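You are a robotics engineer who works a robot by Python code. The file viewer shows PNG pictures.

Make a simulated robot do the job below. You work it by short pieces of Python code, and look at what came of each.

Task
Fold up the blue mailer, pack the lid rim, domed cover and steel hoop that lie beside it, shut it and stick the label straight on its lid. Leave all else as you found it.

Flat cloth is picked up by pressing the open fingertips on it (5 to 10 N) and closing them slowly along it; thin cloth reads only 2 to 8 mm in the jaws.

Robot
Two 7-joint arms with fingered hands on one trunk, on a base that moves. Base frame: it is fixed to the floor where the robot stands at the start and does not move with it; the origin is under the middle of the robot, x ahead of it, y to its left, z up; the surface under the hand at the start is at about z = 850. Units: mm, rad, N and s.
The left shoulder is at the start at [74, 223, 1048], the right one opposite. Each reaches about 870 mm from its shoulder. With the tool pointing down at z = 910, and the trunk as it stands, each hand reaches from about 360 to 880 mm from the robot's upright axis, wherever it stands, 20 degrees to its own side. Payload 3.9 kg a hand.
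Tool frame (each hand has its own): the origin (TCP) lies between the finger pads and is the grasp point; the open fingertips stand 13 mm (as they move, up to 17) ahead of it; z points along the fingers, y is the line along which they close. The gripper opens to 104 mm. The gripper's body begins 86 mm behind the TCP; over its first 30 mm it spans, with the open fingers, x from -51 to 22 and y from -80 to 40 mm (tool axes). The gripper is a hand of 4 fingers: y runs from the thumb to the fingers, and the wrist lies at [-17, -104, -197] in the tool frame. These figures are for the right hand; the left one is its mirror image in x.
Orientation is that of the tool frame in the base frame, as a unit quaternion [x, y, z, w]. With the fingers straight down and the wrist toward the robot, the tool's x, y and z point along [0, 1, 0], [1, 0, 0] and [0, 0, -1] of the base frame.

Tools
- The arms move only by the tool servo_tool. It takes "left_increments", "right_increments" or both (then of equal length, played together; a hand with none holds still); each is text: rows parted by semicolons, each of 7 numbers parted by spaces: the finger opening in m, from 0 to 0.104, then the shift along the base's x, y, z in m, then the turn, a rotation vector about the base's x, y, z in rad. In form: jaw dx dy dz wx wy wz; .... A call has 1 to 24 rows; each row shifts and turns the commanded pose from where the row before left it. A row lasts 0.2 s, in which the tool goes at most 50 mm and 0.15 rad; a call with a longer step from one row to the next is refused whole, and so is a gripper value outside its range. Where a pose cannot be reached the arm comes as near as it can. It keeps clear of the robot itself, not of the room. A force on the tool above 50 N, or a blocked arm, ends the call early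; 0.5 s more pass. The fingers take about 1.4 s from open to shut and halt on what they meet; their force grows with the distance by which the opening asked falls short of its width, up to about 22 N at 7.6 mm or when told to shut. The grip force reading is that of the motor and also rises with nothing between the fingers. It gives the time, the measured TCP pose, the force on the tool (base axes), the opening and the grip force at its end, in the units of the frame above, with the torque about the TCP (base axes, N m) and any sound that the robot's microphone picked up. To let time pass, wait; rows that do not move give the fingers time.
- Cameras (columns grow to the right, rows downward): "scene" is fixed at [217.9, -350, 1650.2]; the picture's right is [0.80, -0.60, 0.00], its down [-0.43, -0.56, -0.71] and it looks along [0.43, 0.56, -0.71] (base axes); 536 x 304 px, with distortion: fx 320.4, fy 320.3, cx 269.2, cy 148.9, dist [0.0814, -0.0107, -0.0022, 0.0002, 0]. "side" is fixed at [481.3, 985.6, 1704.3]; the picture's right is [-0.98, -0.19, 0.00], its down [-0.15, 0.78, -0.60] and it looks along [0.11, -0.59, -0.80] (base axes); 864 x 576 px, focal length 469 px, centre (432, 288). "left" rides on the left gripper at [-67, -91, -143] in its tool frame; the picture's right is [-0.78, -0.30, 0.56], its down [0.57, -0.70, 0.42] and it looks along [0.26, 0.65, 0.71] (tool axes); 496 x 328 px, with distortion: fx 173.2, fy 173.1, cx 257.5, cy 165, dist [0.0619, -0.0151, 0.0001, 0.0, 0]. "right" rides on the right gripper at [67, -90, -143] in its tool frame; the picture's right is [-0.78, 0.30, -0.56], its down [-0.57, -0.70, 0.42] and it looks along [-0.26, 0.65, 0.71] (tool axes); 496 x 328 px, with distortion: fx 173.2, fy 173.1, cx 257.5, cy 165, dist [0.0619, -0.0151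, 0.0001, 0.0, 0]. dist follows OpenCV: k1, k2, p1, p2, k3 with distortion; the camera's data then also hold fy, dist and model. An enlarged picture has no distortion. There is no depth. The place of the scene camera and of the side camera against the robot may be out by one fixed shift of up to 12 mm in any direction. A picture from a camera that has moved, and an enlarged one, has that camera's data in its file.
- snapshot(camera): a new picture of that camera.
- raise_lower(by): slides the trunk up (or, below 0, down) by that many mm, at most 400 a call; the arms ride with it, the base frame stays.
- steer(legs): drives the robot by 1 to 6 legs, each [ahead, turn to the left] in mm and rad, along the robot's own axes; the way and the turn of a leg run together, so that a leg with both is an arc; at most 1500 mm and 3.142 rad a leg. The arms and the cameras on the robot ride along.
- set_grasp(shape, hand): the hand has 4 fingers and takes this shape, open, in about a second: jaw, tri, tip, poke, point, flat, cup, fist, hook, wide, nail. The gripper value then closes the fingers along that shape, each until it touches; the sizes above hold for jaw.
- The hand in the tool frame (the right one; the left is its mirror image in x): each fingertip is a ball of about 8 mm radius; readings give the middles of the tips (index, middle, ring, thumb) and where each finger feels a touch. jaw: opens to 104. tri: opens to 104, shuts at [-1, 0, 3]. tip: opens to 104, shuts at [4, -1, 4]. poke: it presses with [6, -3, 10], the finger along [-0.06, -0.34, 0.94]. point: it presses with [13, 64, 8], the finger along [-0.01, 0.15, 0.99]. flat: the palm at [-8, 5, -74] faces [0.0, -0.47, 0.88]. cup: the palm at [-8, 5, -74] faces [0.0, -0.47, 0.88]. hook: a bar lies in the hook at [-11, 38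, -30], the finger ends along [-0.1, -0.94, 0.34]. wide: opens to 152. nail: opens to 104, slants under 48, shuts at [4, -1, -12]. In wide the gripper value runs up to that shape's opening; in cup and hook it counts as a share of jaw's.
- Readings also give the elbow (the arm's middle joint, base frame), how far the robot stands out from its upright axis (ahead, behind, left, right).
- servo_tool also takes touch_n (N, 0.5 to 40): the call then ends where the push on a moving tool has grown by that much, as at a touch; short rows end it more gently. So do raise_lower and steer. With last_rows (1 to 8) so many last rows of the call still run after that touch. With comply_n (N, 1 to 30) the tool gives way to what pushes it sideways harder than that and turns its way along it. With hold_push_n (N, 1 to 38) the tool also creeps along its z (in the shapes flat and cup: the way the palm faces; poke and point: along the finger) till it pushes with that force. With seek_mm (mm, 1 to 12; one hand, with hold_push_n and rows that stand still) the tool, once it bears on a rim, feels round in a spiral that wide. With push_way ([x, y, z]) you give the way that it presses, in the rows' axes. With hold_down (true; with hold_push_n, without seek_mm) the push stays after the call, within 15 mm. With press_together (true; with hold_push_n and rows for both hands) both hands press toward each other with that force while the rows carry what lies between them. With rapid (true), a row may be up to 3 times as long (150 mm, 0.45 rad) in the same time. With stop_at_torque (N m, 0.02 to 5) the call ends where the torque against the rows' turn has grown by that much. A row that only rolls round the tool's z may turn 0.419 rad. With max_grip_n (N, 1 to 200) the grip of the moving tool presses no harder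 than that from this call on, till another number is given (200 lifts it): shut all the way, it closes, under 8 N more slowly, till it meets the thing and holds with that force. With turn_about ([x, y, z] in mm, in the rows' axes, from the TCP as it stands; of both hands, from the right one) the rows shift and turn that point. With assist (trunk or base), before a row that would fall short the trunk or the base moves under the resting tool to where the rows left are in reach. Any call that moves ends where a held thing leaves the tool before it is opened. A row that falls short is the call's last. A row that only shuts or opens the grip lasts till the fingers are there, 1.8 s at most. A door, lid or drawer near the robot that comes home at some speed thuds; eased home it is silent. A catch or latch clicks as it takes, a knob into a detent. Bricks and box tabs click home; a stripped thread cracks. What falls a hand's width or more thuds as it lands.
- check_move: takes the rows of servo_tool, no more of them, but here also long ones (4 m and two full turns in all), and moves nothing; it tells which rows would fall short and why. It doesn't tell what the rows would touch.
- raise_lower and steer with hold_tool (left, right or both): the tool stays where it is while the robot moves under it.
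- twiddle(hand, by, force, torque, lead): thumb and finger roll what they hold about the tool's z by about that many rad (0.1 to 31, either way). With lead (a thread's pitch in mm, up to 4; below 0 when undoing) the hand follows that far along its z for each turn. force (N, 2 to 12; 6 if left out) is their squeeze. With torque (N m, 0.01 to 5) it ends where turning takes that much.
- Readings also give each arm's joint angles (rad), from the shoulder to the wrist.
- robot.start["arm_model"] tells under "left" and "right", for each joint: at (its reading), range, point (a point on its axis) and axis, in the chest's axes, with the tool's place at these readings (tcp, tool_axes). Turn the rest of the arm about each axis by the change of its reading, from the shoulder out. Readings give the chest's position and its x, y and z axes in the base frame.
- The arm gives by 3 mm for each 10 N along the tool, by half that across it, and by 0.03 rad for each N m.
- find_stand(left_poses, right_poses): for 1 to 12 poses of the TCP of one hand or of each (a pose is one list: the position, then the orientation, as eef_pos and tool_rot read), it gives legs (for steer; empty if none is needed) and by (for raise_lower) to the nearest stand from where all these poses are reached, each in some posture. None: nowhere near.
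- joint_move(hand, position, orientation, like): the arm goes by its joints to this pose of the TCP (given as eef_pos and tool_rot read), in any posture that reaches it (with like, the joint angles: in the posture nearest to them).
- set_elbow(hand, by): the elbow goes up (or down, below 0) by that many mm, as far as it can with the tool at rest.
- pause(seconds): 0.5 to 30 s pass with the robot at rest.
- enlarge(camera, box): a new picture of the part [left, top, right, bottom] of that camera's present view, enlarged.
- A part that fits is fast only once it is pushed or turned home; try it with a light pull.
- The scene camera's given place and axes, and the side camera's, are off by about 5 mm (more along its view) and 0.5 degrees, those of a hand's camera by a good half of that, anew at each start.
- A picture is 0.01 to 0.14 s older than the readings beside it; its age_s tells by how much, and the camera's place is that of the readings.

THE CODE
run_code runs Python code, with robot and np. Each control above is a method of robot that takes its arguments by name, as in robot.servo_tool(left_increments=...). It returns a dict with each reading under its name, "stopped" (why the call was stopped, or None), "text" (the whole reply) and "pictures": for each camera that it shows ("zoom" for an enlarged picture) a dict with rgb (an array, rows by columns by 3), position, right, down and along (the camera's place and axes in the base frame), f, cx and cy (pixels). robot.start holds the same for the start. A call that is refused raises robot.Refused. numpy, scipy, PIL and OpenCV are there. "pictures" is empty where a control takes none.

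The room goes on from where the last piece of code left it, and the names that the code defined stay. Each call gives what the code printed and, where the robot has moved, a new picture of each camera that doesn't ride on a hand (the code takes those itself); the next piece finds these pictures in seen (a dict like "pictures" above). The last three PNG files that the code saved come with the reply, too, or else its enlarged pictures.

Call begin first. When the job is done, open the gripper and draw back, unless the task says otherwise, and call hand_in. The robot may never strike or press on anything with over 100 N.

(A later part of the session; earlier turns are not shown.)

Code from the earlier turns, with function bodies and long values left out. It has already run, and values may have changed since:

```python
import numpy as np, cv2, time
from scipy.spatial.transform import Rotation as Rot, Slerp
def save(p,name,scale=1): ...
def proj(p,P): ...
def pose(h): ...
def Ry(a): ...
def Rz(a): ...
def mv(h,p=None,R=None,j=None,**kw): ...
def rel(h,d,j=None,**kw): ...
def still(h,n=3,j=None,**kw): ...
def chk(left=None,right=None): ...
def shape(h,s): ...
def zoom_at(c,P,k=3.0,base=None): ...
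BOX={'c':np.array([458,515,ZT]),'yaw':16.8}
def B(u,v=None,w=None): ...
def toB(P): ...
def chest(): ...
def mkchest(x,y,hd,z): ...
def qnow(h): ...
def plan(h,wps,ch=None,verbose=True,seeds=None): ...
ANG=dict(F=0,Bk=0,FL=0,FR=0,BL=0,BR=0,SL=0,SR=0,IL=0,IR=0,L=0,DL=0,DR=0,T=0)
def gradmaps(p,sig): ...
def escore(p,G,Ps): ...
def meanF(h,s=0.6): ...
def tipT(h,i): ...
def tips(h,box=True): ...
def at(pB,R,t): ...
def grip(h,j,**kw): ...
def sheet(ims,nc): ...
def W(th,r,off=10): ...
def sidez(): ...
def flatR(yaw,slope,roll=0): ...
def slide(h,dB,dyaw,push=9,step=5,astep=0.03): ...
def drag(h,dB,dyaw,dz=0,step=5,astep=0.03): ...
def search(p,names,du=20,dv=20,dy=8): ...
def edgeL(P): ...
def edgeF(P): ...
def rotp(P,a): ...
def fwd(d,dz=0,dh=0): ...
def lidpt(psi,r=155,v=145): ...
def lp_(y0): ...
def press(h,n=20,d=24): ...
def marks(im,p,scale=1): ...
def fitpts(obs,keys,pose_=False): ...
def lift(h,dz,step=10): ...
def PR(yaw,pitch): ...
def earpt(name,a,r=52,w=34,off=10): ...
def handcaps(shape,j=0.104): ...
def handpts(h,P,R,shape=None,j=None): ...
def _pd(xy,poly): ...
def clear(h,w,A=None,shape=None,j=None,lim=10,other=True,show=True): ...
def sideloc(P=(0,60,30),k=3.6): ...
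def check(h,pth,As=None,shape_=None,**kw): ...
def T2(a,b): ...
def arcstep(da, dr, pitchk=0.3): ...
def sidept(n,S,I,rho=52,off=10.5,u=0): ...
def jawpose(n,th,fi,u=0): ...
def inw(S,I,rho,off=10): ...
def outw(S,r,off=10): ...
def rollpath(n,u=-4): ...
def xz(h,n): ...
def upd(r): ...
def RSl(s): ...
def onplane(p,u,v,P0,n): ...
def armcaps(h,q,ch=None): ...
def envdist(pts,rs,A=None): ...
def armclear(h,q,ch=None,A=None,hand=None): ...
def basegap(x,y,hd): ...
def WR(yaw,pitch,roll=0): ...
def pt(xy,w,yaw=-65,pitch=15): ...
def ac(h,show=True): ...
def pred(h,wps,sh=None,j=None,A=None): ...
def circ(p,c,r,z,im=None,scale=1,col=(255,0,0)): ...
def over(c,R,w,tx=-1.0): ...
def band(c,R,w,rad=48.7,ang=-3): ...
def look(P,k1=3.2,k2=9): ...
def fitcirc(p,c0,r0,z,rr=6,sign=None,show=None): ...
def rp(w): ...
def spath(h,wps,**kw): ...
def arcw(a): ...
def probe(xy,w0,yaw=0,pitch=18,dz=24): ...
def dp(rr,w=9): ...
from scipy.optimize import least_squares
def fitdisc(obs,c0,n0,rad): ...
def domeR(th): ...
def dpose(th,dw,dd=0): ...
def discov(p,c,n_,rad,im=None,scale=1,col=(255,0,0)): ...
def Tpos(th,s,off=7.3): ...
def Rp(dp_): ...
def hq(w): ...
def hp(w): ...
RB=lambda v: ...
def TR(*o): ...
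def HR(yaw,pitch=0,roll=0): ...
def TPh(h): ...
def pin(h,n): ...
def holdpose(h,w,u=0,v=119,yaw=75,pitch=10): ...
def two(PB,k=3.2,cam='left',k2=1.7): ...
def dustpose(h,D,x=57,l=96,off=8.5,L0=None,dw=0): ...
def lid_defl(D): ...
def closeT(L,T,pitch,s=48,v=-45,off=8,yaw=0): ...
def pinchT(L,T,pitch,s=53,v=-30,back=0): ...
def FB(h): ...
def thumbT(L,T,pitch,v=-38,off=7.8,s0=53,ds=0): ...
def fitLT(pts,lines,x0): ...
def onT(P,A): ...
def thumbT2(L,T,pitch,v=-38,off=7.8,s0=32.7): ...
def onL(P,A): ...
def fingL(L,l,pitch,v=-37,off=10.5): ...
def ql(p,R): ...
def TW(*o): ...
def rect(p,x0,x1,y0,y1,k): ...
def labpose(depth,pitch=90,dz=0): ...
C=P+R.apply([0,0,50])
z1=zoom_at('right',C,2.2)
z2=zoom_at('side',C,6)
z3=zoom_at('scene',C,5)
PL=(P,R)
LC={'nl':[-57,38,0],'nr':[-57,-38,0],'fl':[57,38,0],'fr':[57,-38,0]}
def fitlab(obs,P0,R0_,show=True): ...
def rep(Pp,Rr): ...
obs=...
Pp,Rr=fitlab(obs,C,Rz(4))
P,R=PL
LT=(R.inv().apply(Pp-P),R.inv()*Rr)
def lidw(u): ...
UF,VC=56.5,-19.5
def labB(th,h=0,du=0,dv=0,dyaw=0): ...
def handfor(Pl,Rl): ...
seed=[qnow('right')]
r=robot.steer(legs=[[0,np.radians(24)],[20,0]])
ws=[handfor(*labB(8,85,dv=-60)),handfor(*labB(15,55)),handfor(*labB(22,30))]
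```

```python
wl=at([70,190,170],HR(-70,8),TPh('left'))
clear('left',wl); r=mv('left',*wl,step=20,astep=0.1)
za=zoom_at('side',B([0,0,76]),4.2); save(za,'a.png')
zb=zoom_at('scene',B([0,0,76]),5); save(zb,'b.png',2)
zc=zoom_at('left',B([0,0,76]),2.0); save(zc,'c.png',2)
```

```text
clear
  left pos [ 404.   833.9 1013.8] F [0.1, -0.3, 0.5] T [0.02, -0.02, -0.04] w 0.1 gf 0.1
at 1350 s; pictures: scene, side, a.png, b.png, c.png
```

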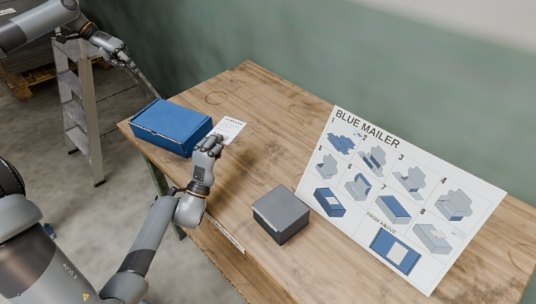

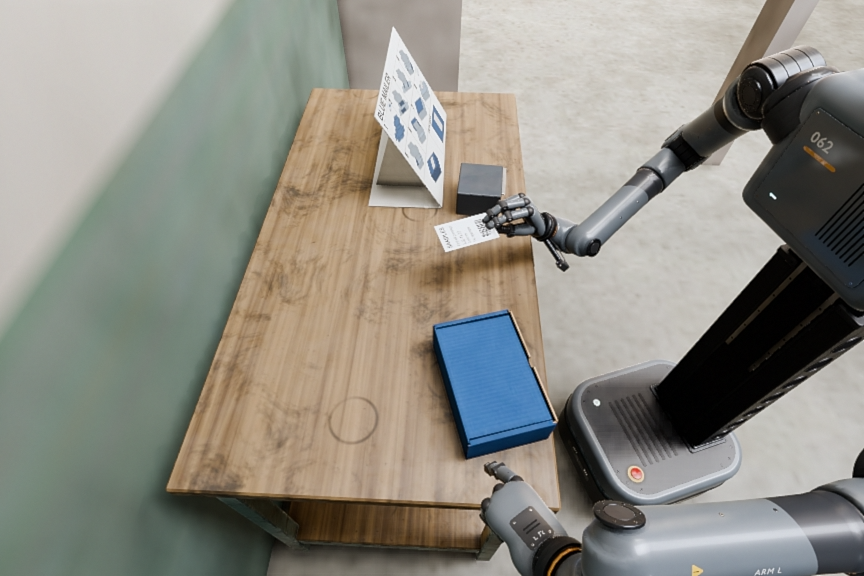

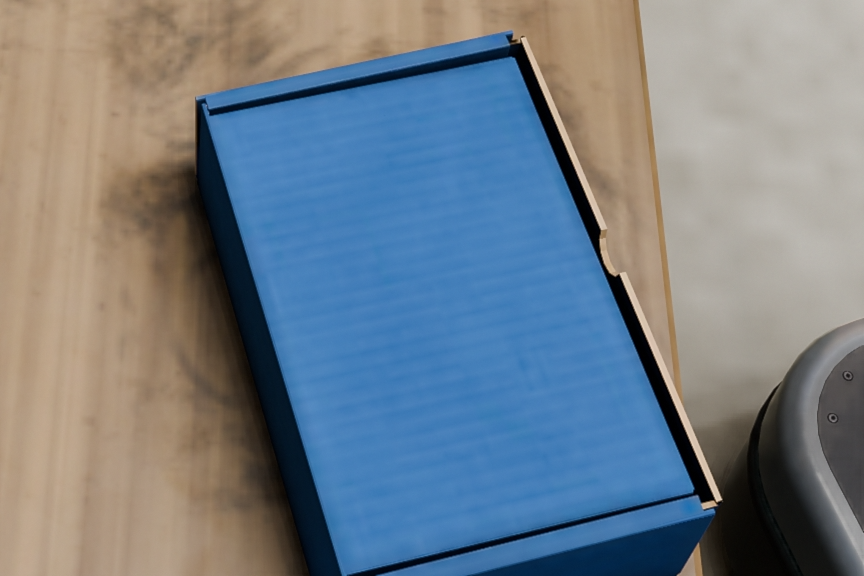

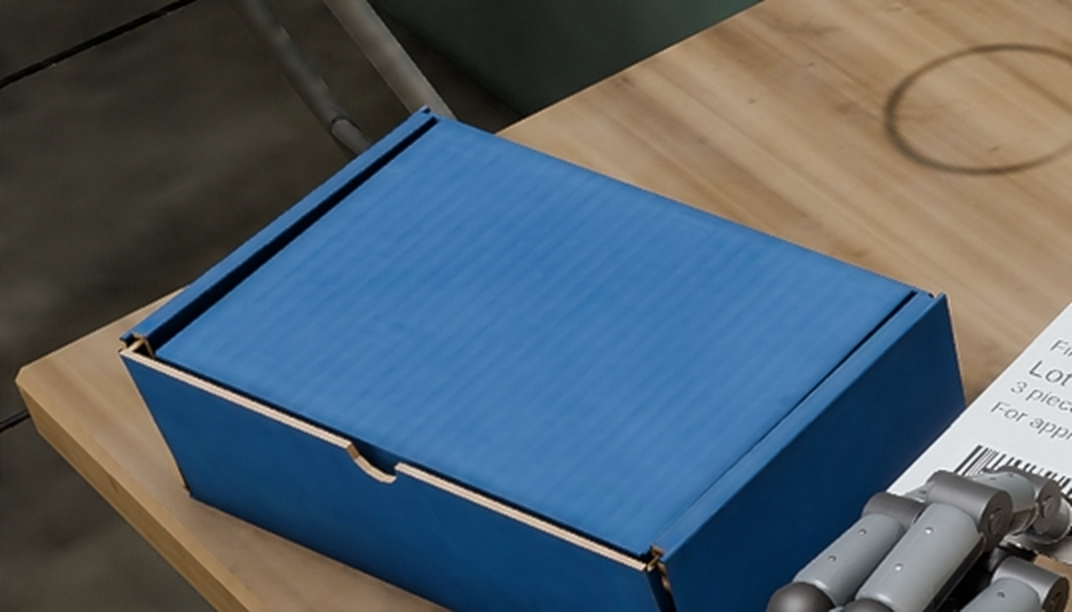

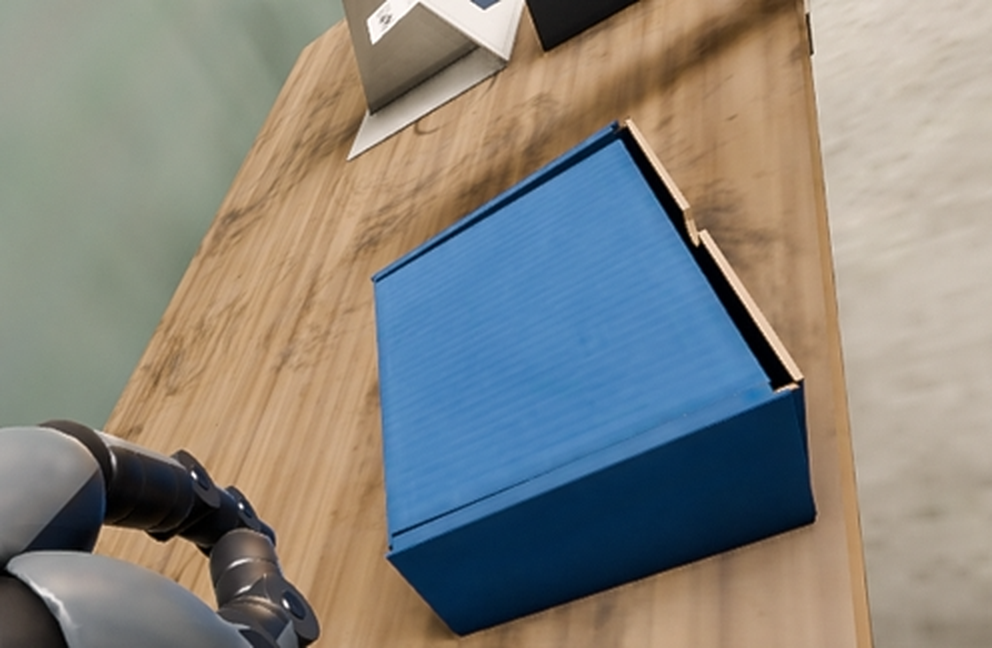

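```python
cBR=TR((za,1,209,114),(zb,2,916,292),(zc,2,376,282)); cFR=TR((za,1,514,56),(zb,2,643,556),(zc,2,620,139))
cFL=TR((za,1,695,492),(zb,2,155,358),(zc,2,769,380)); cBL=TR((za,1,343,575),(zb,2,441,119),(zc,2,393,534))
for n,c_ in zip(('BR','FR','FL','BL'),(cBR,cFR,cFL,cBL)): print(n,c_)
print('side+scene only',TR((za,1,209,114),(zb,2,916,292)),TR((za,1,514,56),(zb,2,643,556)),TR((za,1,695,492),(zb,2,155,358)),TR((za,1,343,575),(zb,2,441,119)))
Cc=np.array([cBR[0],cFR[0],cFL[0],cBL[0]]); print('centre',Cc.mean(0))
du_=(Cc[0]+Cc[3]-Cc[1]-Cc[2])/2; dv_=(Cc[2]+Cc[3]-Cc[0]-Cc[1])/2
print('yaw from u',np.degrees(np.arctan2(du_[1],du_[0])),'from v',np.degrees(np.arctan2(-dv_[0],dv_[1])),'slope',np.degrees(np.arctan2(du_[2],du_[0])),np.linalg.norm(du_),np.linalg.norm(dv_))
```

```text
BR (array([  73. , -111.7,   75.6]), array([0.2, 0.1, 0.2]))
FR (array([ -77.1, -111. ,   71.3]), array([0.3, 0.7, 0.5]))
FL (array([-78.4, 108.6,  69.8]), array([1.9, 1.4, 1.4]))
BL (array([ 72.8, 110. ,  74.3]), array([1.2, 0.5, 1.2]))
side+scene only (array([  73.1, -111.7,   75.5]), array([0.1, 0.1])) (array([ -76.9, -111.1,   71.7]), array([0.4, 0.4])) (array([-77.8, 109.5,  68.6]), array([1.2, 1.2])) (array([ 73.6, 110.5,  74.2]), array([0.5, 0.5]))
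centre [-2.4 -1.  72.8]
yaw from u 0.13311308828169113 from v 0.19475037001516027 slope 1.672949105246823 150.7146475960449 220.65571599213106
at 1350 s; pictures: none, as the robot has not moved
```

```python
def lidw(u): return 72.8+0.029*(u+2.4)
UF,VC=53.8,-20.6
def labB(th,h=0,du=0,dv=0,dyaw=0.16):
    Rl=Rz(BOX['yaw']+dyaw)*Ry(th)
    far=B([UF+du,VC+dv,lidw(UF)+h+0.3]); return far-Rl.apply([57,0,0]),Rl
TH0=24
ws=[handfor(*labB(8,85,dv=-60)),handfor(*labB(16,55)),handfor(*labB(TH0,20))]
r=spath('right',ws,step=12,astep=0.06)
r=robot.pause(seconds=0.5); upd(r); PL=pose('right')
C=labB(TH0,20)[0]
z1=zoom_at('right',C,2.2); 
z2=zoom_at('side',C,6); save(z2,'a.png')
z3=zoom_at('scene',C,6); save(z3,'b.png',2)
z4=zoom_at('left',C,3); save(z4,'c.png',2)
for z_,s_ in ((z2,1),(z3,2),(z4,2),(z1,2)):
    Pl,Rl=PL[0]+PL[1].apply(LT[0]),PL[1]*LT[1]
    print({k:((proj(z_,Pl+Rl.apply(v))[0]+.5)*s_-.5).round(0).tolist() for k,v in LC.items()})
```

```text
right pos [426.8 540.2 987.1] F [0.9, 0.3, 0.2] T [0.01, 0.02, 0.02] w 0.0 gf 21.6
{'nl': [646.0, 326.0], 'nr': [557.0, 110.0], 'fl': [289.0, 477.0], 'fr': [220.0, 259.0]}
{'nl': [300.0, 306.0], 'nr': [512.0, 389.0], 'fl': [582.0, 239.0], 'fr': [782.0, 313.0]}
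{'nl': [657.0, 203.0], 'nr': [610.0, 103.0], 'fl': [398.0, 520.0], 'fr': [390.0, 404.0]}
{'nl': [476.0, 160.0], 'nr': [736.0, 357.0], 'fl': [308.0, 320.0], 'fr': [501.0, 447.0]}
at 1357 s; pictures: scene, side, a.png, b.png, c.png
```

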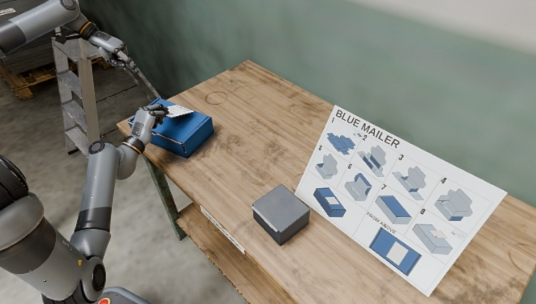

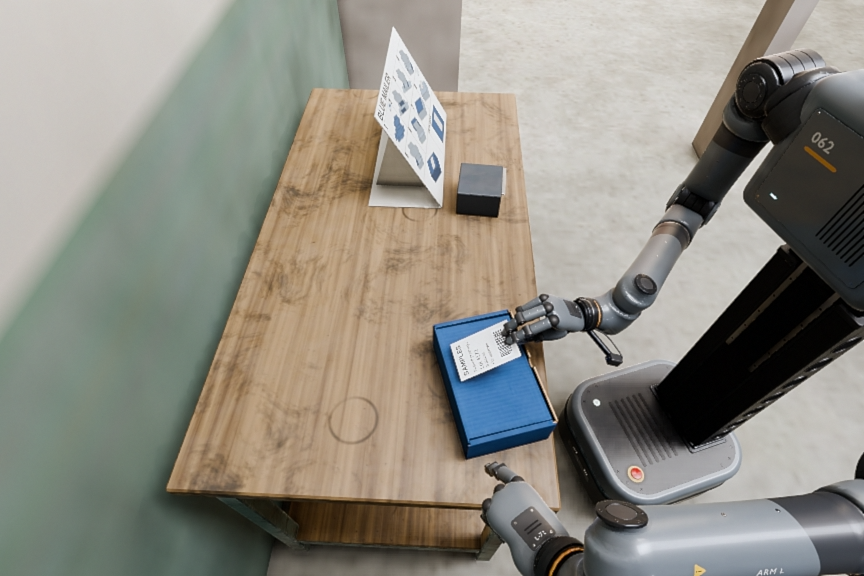

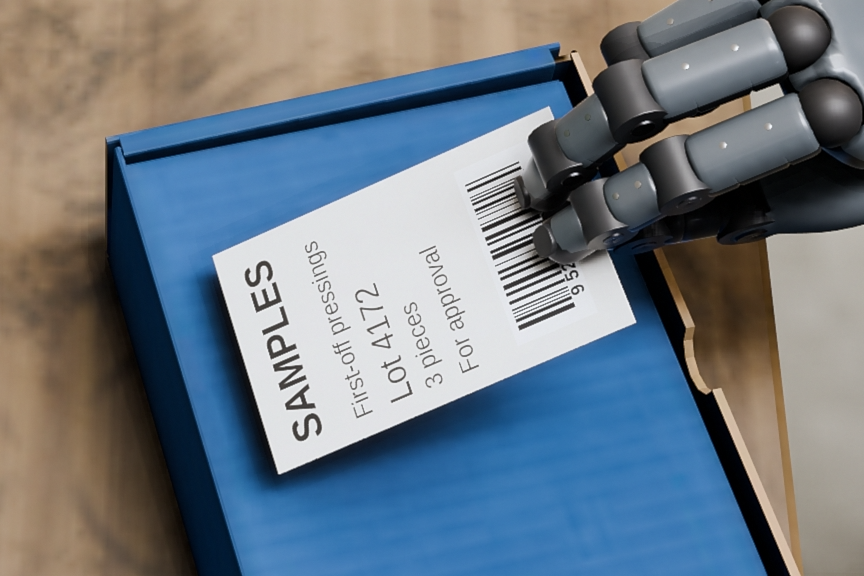

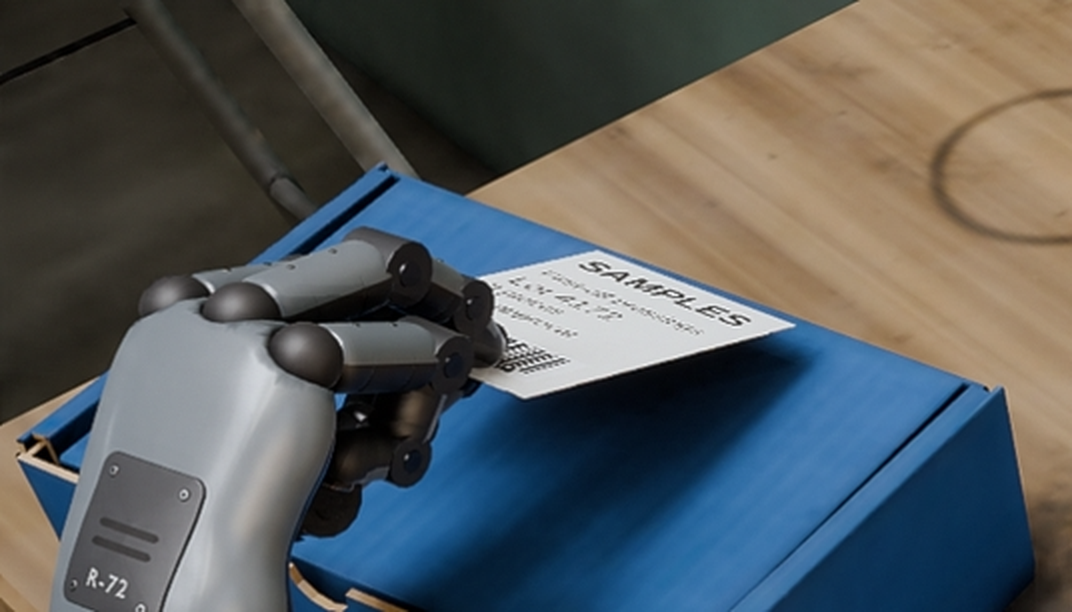

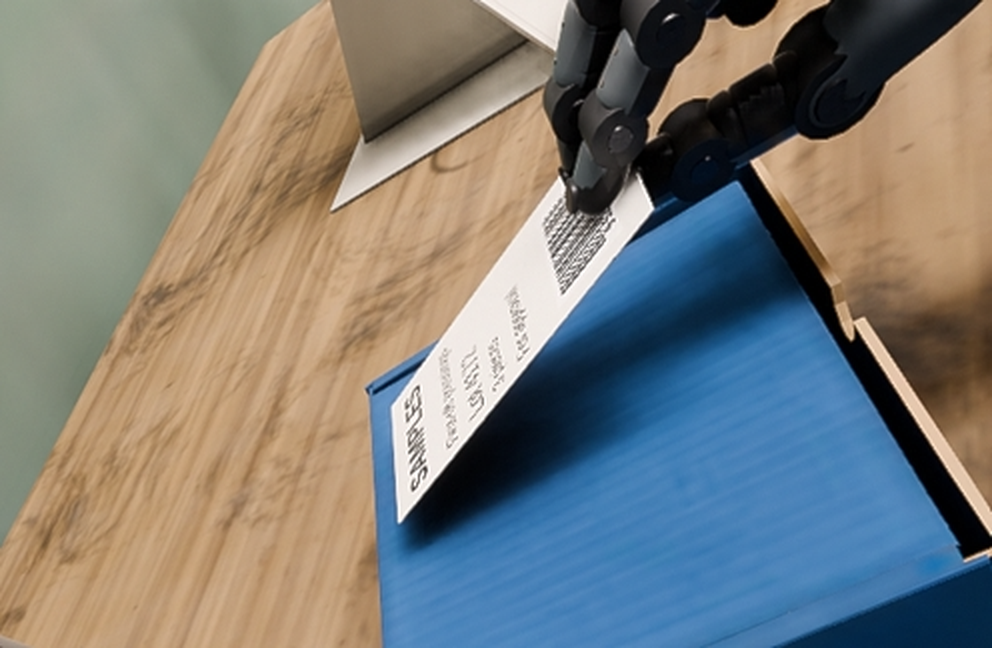

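```python
obs=[(z2,1,635.5,323,'nl'),(z2,1,550,107,'nr'),(z2,1,278,474,'fl'),(z2,1,212.5,255.5,'fr'),
     (z3,2,525,400,'nr'),(z3,2,595,250,'fl'),(z3,2,796,324,'fr'),
     (z4,2,654,207,'nl'),(z4,2,399,523,'fl'),(z4,2,391,408,'fr')]
Pw,Rw=labB(TH0,20)
def repB(Pp,Rr):
    print('  far mid',toB(Pp+Rr.apply([57,0,0])).round(1),'ypr',(Rz(-BOX['yaw'])*Rr).as_euler('ZYX',degrees=True).round(2))
repB(Pw,Rw); repB(PL[0]+PL[1].apply(LT[0]),PL[1]*LT[1])
a1=fitlab(obs,Pw,Rw); repB(*a1)
a2=fitlab(obs[:7],Pw,Rw); repB(*a2)
print(TR((z2,1,125,163),(z3,2,971,383)),TR((z2,1,562,80),(z4,2,739,181)))
```

```text
far mid [ 53.8 -20.6  94.7] ypr [ 0.2 24.  -0. ]
  far mid [ 56.3 -21.4  94.6] ypr [ 0.4 23.9  0.4]
res [ 0.8 -1.3 -1.4  0.5  3.2 -1.6  1.2  0.4  0.9 -1.1  0.6 -1.6 -0.5  0.3 -0.6  3.5 -0.1 -0.7  1.1 -0.5]
  far mid [ 57.3 -24.9  91.2] ypr [ 0.2 24.1  0.6]
res [ 0.5  0.5 -1.3  1.5  2.4 -1.2  0.7  0.1  0.5 -0.5  1.6 -0.7  0.1  0.1]
  far mid [ 57.4 -25.   91. ] ypr [ 0.  24.   0.3]
(array([  73.6, -111.8,   75.4]), array([0.4, 0.4])) (array([ -77.6, -111.1,   70.4]), array([0.2, 0.2]))
at 1357 s; pictures: none, as the robot has not moved
```

```python
P,R=PL; Pm,Rm=a2; LT=(R.inv().apply(Pm-P),R.inv()*Rm)
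r=spath('right',[handfor(*labB(TH0,5))],step=3,astep=0.02)
r=robot.pause(seconds=0.5); upd(r); PL=pose('right')
repB(PL[0]+PL[1].apply(LT[0]),PL[1]*LT[1])
C=labB(TH0,5)[0]
z2=zoom_at('side',C,6); save(z2,'a.png')
z3=zoom_at('scene',C,6); save(z3,'b.png',2)
z4=zoom_at('left',C,3); save(z4,'c.png',2)
for z_,s_ in ((z2,1),(z3,2),(z4,2)):
    Pl,Rl=labB(TH0,5)
    print({k:((proj(z_,Pl+Rl.apply(v))[0]+.5)*s_-.5).round(0).tolist() for k,v in LC.items()})
```

```text
right pos [420.7 542.7 975.7] F [-0.8, 0.1, -0.3] T [0.02, 0.01, 0.01] w 0.0 gf 22.0
  far mid [ 52.6 -21.   79.2] ypr [-0.1 24.3  0.1]
{'nl': [653.0, 328.0], 'nr': [565.0, 113.0], 'fl': [301.0, 476.0], 'fr': [232.0, 259.0]}
{'nl': [289.0, 310.0], 'nr': [503.0, 394.0], 'fl': [575.0, 240.0], 'fr': [777.0, 315.0]}
{'nl': [665.0, 214.0], 'nr': [615.0, 108.0], 'fl': [404.0, 516.0], 'fr': [393.0, 397.0]}
at 1359 s; pictures: scene, side, a.png, b.png, c.png
```

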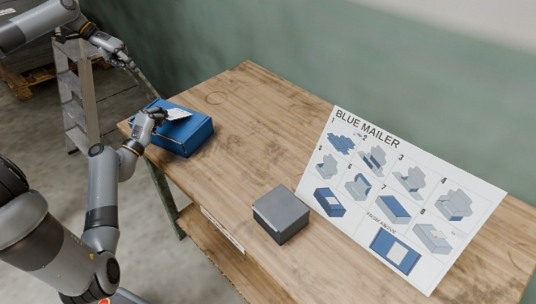

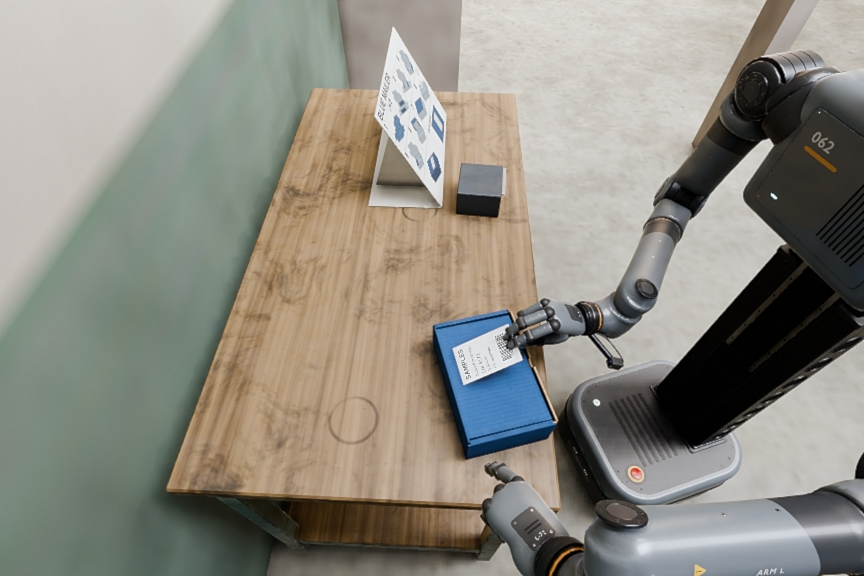

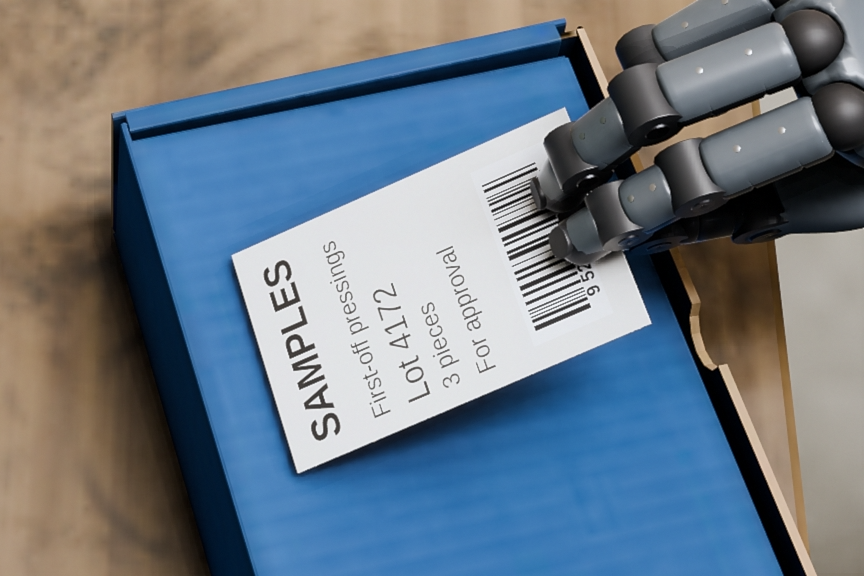

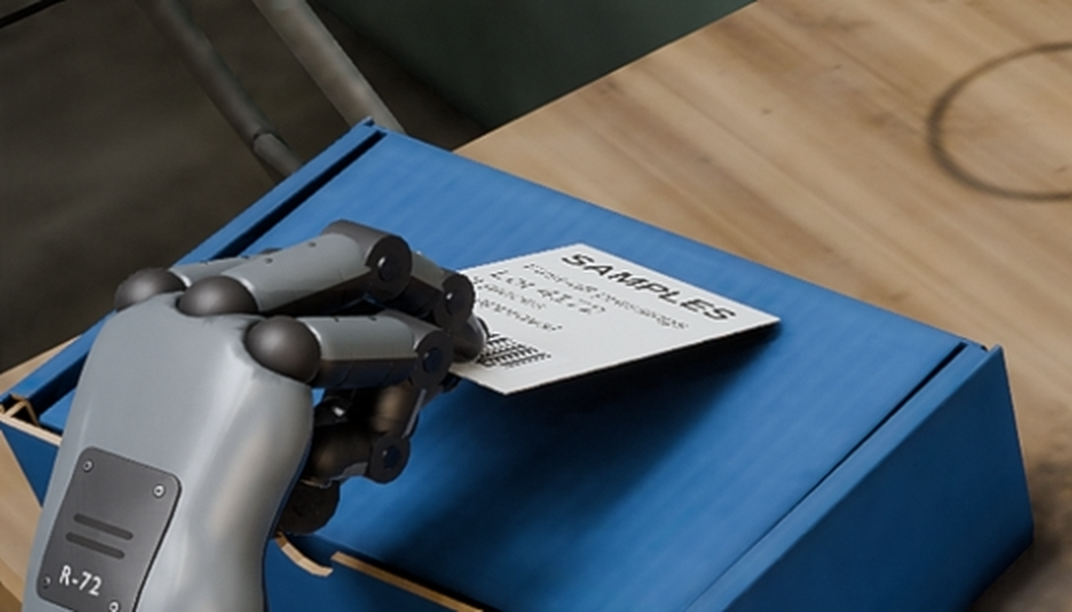

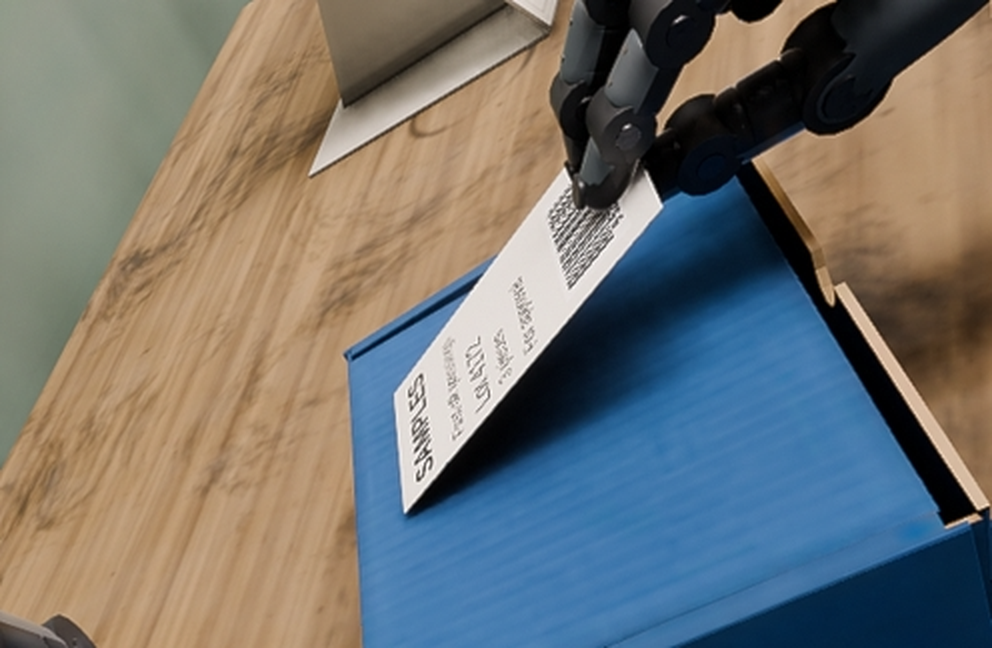

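```python
obs=[(z2,1,651.5,324,'nl'),(z2,1,565.5,108,'nr'),(z2,1,297.5,473,'fl'),(z2,1,231.5,255.5,'fr'),
     (z3,2,503,394,'nr'),(z3,2,581,243,'fl'),(z3,2,781,319,'fr'),
     (z4,2,663,207,'nl'),(z4,2,405,515,'fl'),(z4,2,393,395,'fr')]
Pw,Rw=labB(TH0,5)
a1=fitlab(obs,Pw,Rw); repB(*a1)
a2=fitlab(obs[:7],Pw,Rw); repB(*a2)
print(TR((z2,1,297.5,473),(z3,2,581,243),(z4,2,405,515)),TR((z2,1,231.5,255.5),(z3,2,781,319),(z4,2,393,395)), lidw(54))
wl1=at([50,40,135],HR(-75,8),TPh('left')); wl2=at([47,-20.6,100],HR(-75,8),TPh('left')); wl3=at([47,-20.6,86],HR(-75,8),TPh('left'))
for w in (wl1,wl2,wl3): clear('left',w,lim=30)
pred('left',[wl1,wl2,wl3]); print(chk(left=[wl1,wl2,wl3]))
for i in range(4): print(toB(wl3[0]+wl3[1].apply(tipT('left',i))).round(0))
```

```text
res [-0.5 -0.3 -0.9  0.7  1.9 -1.6  1.2 -0.9  1.7 -0.7 -2.1 -0.4 -0.7 -0.2 -1.1  3.3 -0.3 -1.8  1.5 -0.3]
  far mid [ 53.4 -22.2  79.3] ypr [-0.2 24.6  0.1]
res [-1.   1.  -0.7  1.6  1.1 -1.5  1.  -1.1  1.3 -0.4 -1.1 -0.1 -0.2  0.1]
  far mid [ 53.5 -22.4  79.1] ypr [-0.4 24.6 -0.1]
(array([54.1, 15.8, 78.6]), array([0.1, 0.2, 0.3])) (array([ 53.7, -60.2,  79.2]), array([0.1, 0.2, 0.3])) 74.4356
     clear
     L/index_tip:12 L/index:25 Bk/index_tip:26
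     L/index_tip:-2 L/index:11 Bk/index_tip:20 L/thumb:21 L/thumb_tip:22 L/middle:24 L/middle_tip:25 Bk/index:26 Bk/middle:29 L/ring:30
  0 [0.98, 0.54, -0.67, 1.1, 1.58, -1.19, -0.94] {'card': 692, 'strut': 787, 'disp': 657, 'wall': 584, 'table': 226, 'box': 162, 'h_card': 556, 'h_strut': 648, 'h_wall': 545}
  0 [0.98, 0.41, -0.73, 1.04, 1.51, -1.09, -0.91] {'card': 627, 'strut': 721, 'disp': 592, 'wall': 570, 'table': 191, 'box': 114, 'h_card': 492, 'h_strut': 584, 'h_wall': 531}
  0 [0.97, 0.39, -0.73, 1.0, 1.51, -1.08, -0.94] {'card': 625, 'strut': 719, 'disp': 589, 'wall': 570, 'table': 177, 'box': 100, 'h_card': 491, 'h_strut': 583, 'h_wall': 531}
every row is in reach
left fingertips at the last pose, as now bent (base frame): [[507.0, 579.0, 937.0], [476.0, 654.0, 983.0], [489.0, 669.0, 988.0], [479.0, 603.0, 958.0]]
[ 46. -22.  87.]
[ 50.  60. 132.]
[ 68.  68. 136.]
[ 32.  12. 108.]
at 1359 s; pictures: scene, side
```

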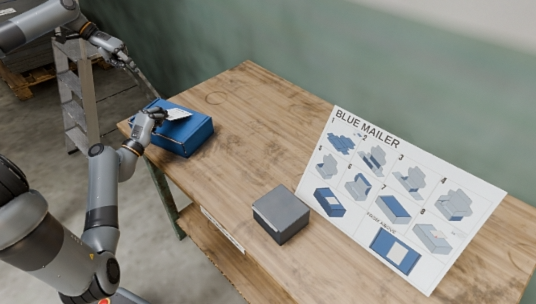

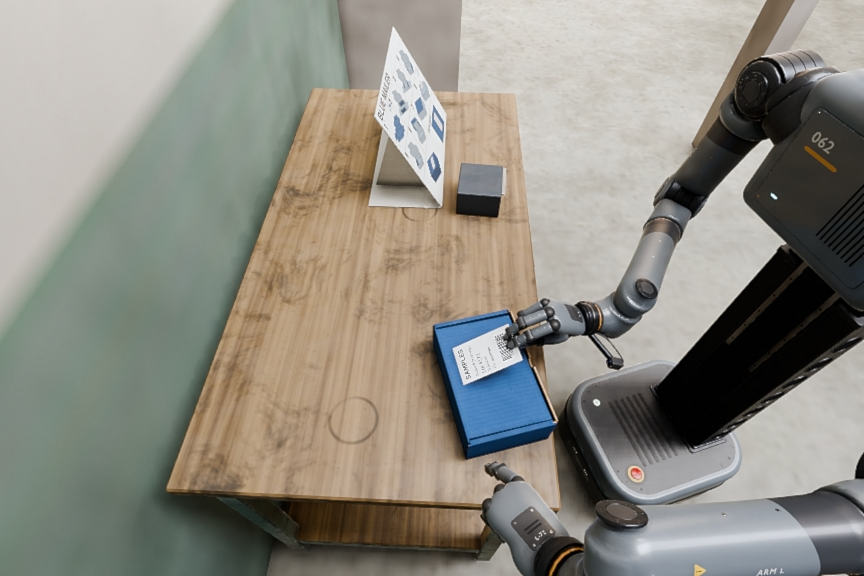

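```python
P,R=PL
Pm,Rm=a1
far=Pm+Rm.apply([57,0,0]); dR=Rz(0.42)
def mvabout(h,pivot,dR,d,**kw):
    P,R=pose(h); return mv(h,pivot+dR.apply(P-pivot)+d,dR*R,**kw)
r=mvabout('right',far,dR,RB([0,1.6,-2.5]),step=1.5,astep=0.01)
P1,R1=pose('right'); LT=(R.inv().apply(Pm-P),R.inv()*Rm); repB(P1+R1.apply(LT[0]),R1*LT[1])
r=mv('left',*wl1,step=15,astep=0.1)
cur=toB(P1+R1.apply(LT[0]+LT[1].apply([57,0,0])))
d_=np.array([UF,VC,lidw(UF)-0.5])-cur; print('last step',d_)
r=rel('right',RB(d_),step=1.0); r=robot.pause(seconds=0.5); upd(r); print(r.get('heard'),r.get('right_touch'))
P1,R1=pose('right'); repB(P1+R1.apply(LT[0]),R1*LT[1])
C=labB(TH0,0)[0]
z2=zoom_at('side',C,6); save(z2,'a.png')
z3=zoom_at('scene',C,6); save(z3,'b.png',2)
z4=zoom_at('left',C,2.2); save(z4,'c.png',2)
```

```text
right pos [420.9 541.6 974.1] F [-0.7, -0.4, -0.2] T [-0.02, -0.01, 0.02] w 0.0 gf 21.8
  far mid [ 53.  -22.3  77.6] ypr [ 0.3 24.7  0. ]
  left pos [452.  690.1 977.8] F [0.0, -0.4, 0.7] T [0.01, 0.02, 0.0] w 0.1 gf 0.0
last step [ 0.8  1.7 -3.7]
  right pos [421.6 544.5 970.4] F [0.4, 0.3, -0.2] T [0.02, -0.04, -0.01] w 0.0 gf 22.3
None [[8.2, 1.0, 2.8], [-10.7, -0.5, 3.5], None, [-0.8, -0.3, 2.0]]
  far mid [ 54.9 -19.7  74. ] ypr [ 0.3 24.7  0. ]
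at 1364 s; pictures: scene, side, a.png, b.png, c.png
```

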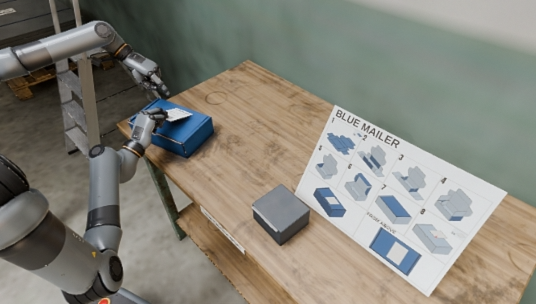

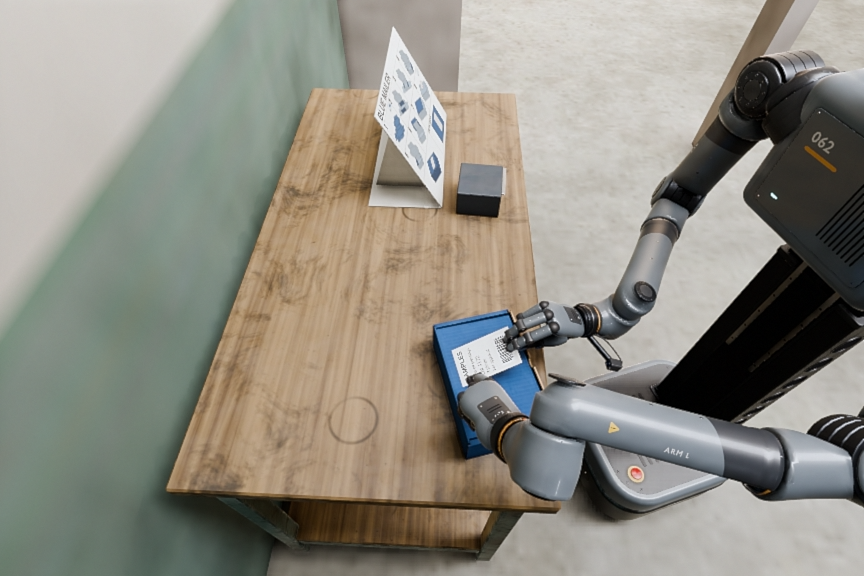

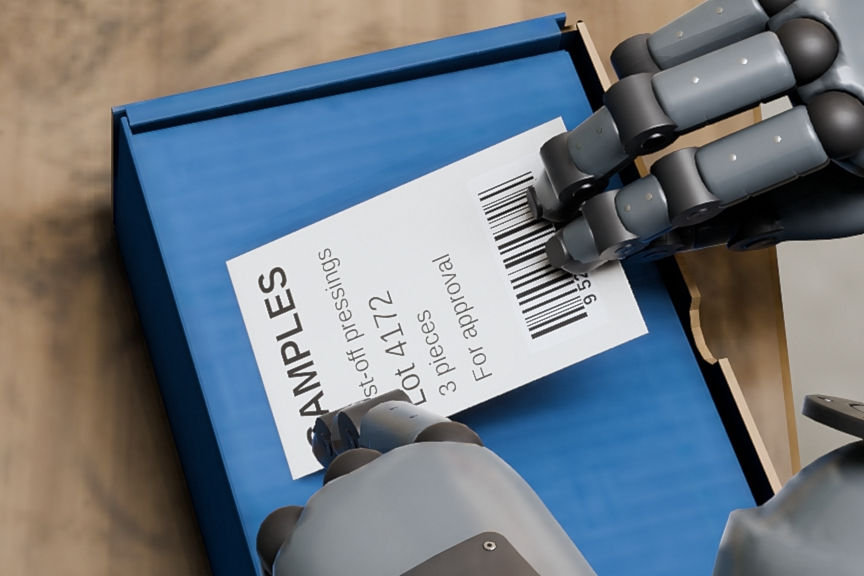

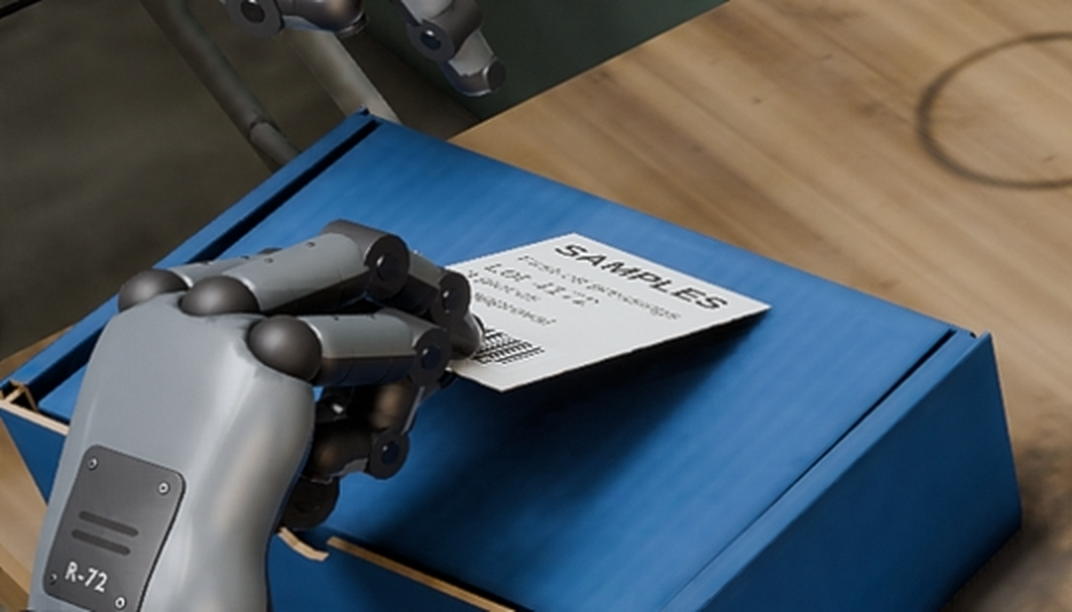

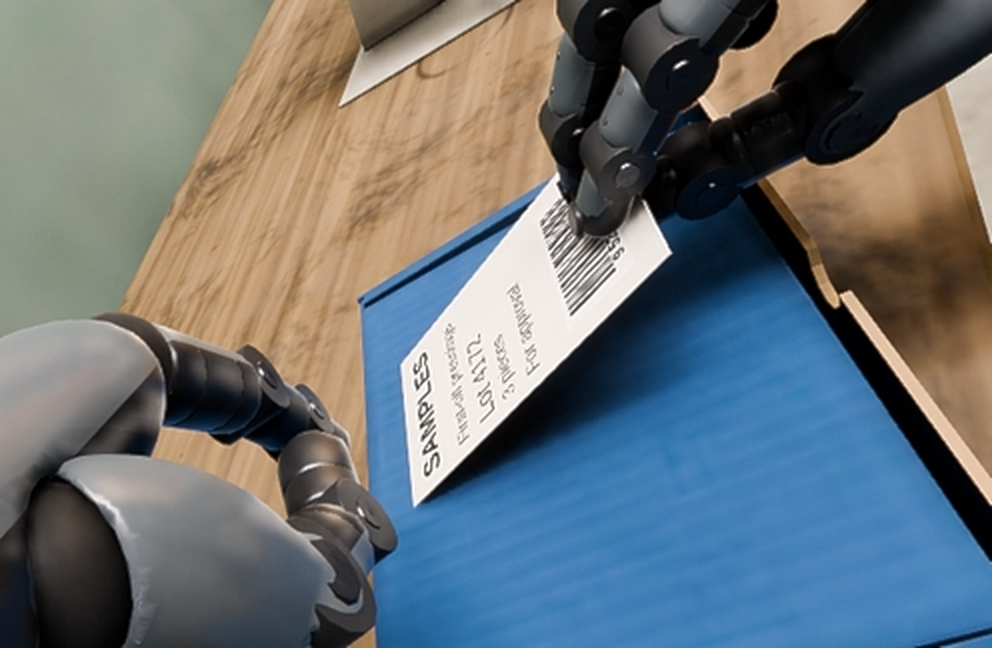

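```python
fl=TR((z2,1,293,479),(z3,2,574,233),(z4,2,415,506)); fr=TR((z2,1,226,262),(z3,2,771,306),(z4,2,401,366))
print(fl,fr,'mid',(fl[0]+fr[0])/2,'yaw',np.degrees(np.arctan2(-(fl[0]-fr[0])[0],(fl[0]-fr[0])[1])))
print(TR((z2,1,648,332),(z4,2,672,253)),TR((z2,1,561,117),(z3,2,503,392)))
wl2=at([49,-19,98],HR(-75,8),TPh('left'))
r=mv('left',*wl2,step=8); r=robot.pause(seconds=0.5); upd(r); print(tips('left'))
C=B([48,-20,85])
z2=zoom_at('side',C,6); save(z2,'a.png')
z3=zoom_at('scene',C,6); save(z3,'b.png',2)
z4=zoom_at('right',C,3); save(z4,'c.png',2)
```

```text
(array([55.6, 17.9, 75.8]), array([0.4, 0.4, 0.6])) (array([ 55.8, -57.6,  76.4]), array([0.3, 0.1, 0.3])) mid [ 55.7 -19.9  76.1] yaw 0.15177654435578322
(array([-50.5,  16.9, 120.4]), array([0.8, 0.8])) (array([-49.3, -58.6, 121.1]), array([0.2, 0.2]))
  left pos [480.2 640.4 940.8] F [0.4, -0.8, 0.7] T [0.02, 0.02, -0.01] w 0.1 gf 0.1
[[ 52.1 -21.1  98.6]
 [ 55.3  60.2 144.5]
 [ 73.   68.3 148.6]
 [ 37.6  12.2 120. ]]
at 1367 s; pictures: scene, side, a.png, b.png, c.png
```

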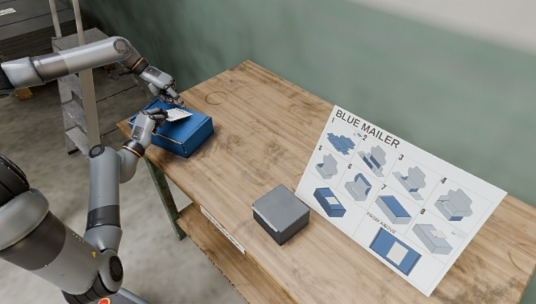

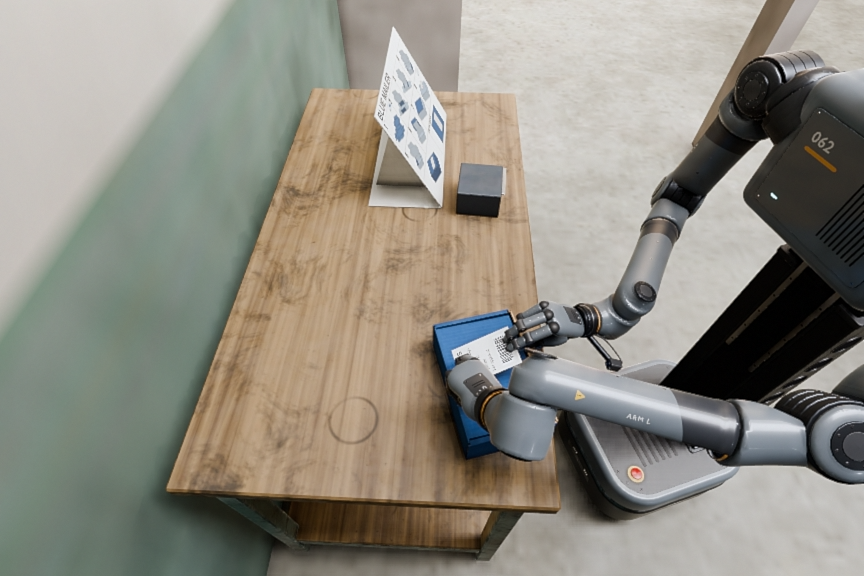

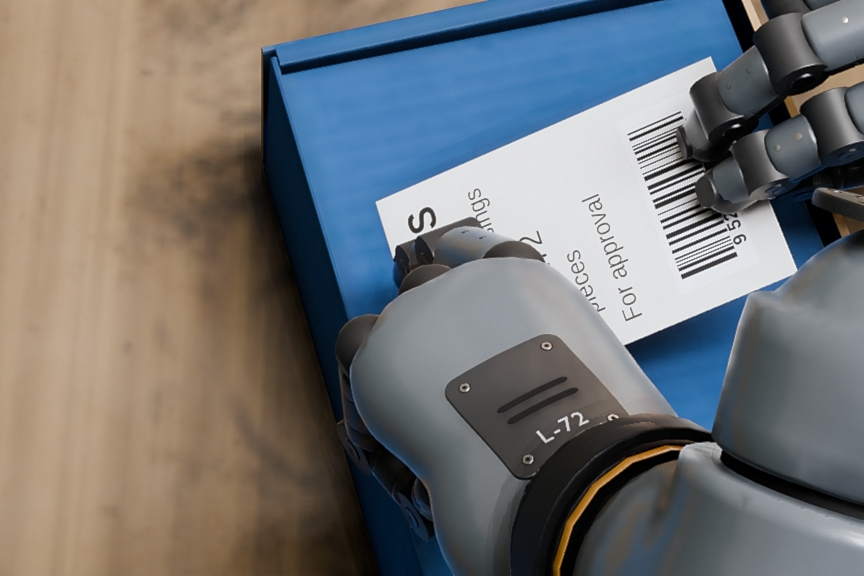

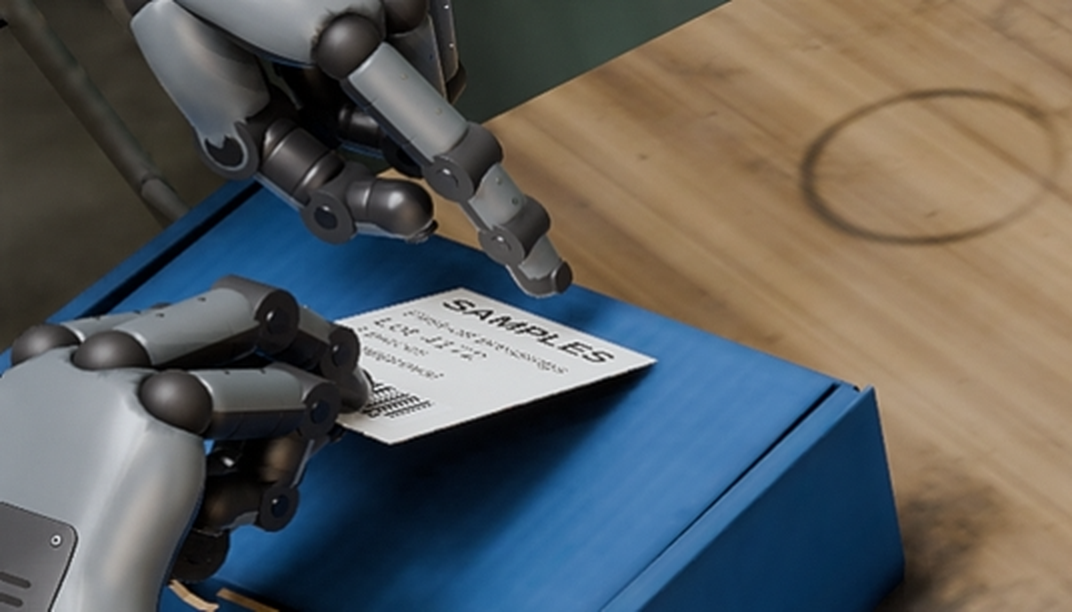

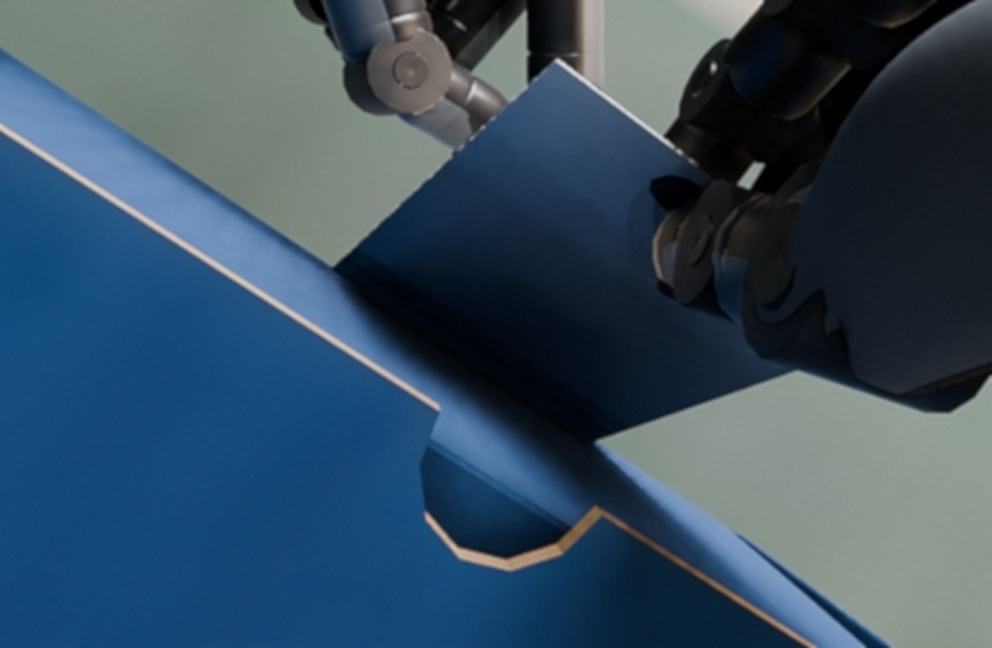

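```python
print('tip proj scene',(proj(z3,B(tips('left')[0]))[0]+.5)*2-.5)
t_=tips('left')[0]; r=rel('left',RB([49-t_[0],0,-5]),step=2); r=robot.pause(seconds=0.5); upd(r); print(tips('left')[0])
r=rel('left',[0,0,-14],step=1.2,touch_n=1.6); print(r.get('stopped'),tips('left')[0],r.get('left_touch'),r.get('heard'))
r=still('left',5,hold_push_n=2.5,hold_down=True,push_way=[0,0,-1]); print(tips('left')[0],r.get('left_touch'),r.get('heard'))
print(FB('left'),FB('right'))
z2=zoom_at('side',C,6); save(z2,'a.png')
z3=zoom_at('scene',C,6); save(z3,'b.png',2)
z4=zoom_at('left',B([10,-20,90]),2.2); save(z4,'c.png',2)
```

```text
tip proj scene [539.1 272.4]
  left pos [477.9 638.4 936.1] F [-0.4, -0.4, -0.6] T [0.02, -0.02, 0.01] w 0.1 gf 0.1
[ 49.9 -21.   94. ]
STOPPED: stopped in row 9 (left hand): the force on the tool changed by as much as was asked; the commanded pose now lies on the row's line, as far along as the tool got
  * stopped in row 9 (left hand) : the force on the tool changed by as much as was asked; the commanded pose now lies on the row's line, as far along as the tool got
  left pos [476.5 639.9 929.5] F [0.2, 0.3, 1.7] T [-0.08, -0.05, 0.01] w 0.1 gf 0.0
stopped in row 9 (left hand): the force on the tool changed by as much as was asked; the commanded pose now lies on the row's line, as far along as the tool got [ 49.  -19.1  87.6] [[-15.4, 61.6, 6.1], None, None, None] None
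  left pos [476.4 640.1 927.4] F [0.3, -0.1, 3.9] T [-0.2, -0.14, 0.03] w 0.1 gf 0.1
[ 49.1 -18.8  85.9] [[-14.9, 61.8, 5.5], None, None, None] None
[ 0.8 -0.2  3.5] [-0.   0.2 -0. ]
at 1374 s; pictures: scene, side, a.png, b.png, c.png
```

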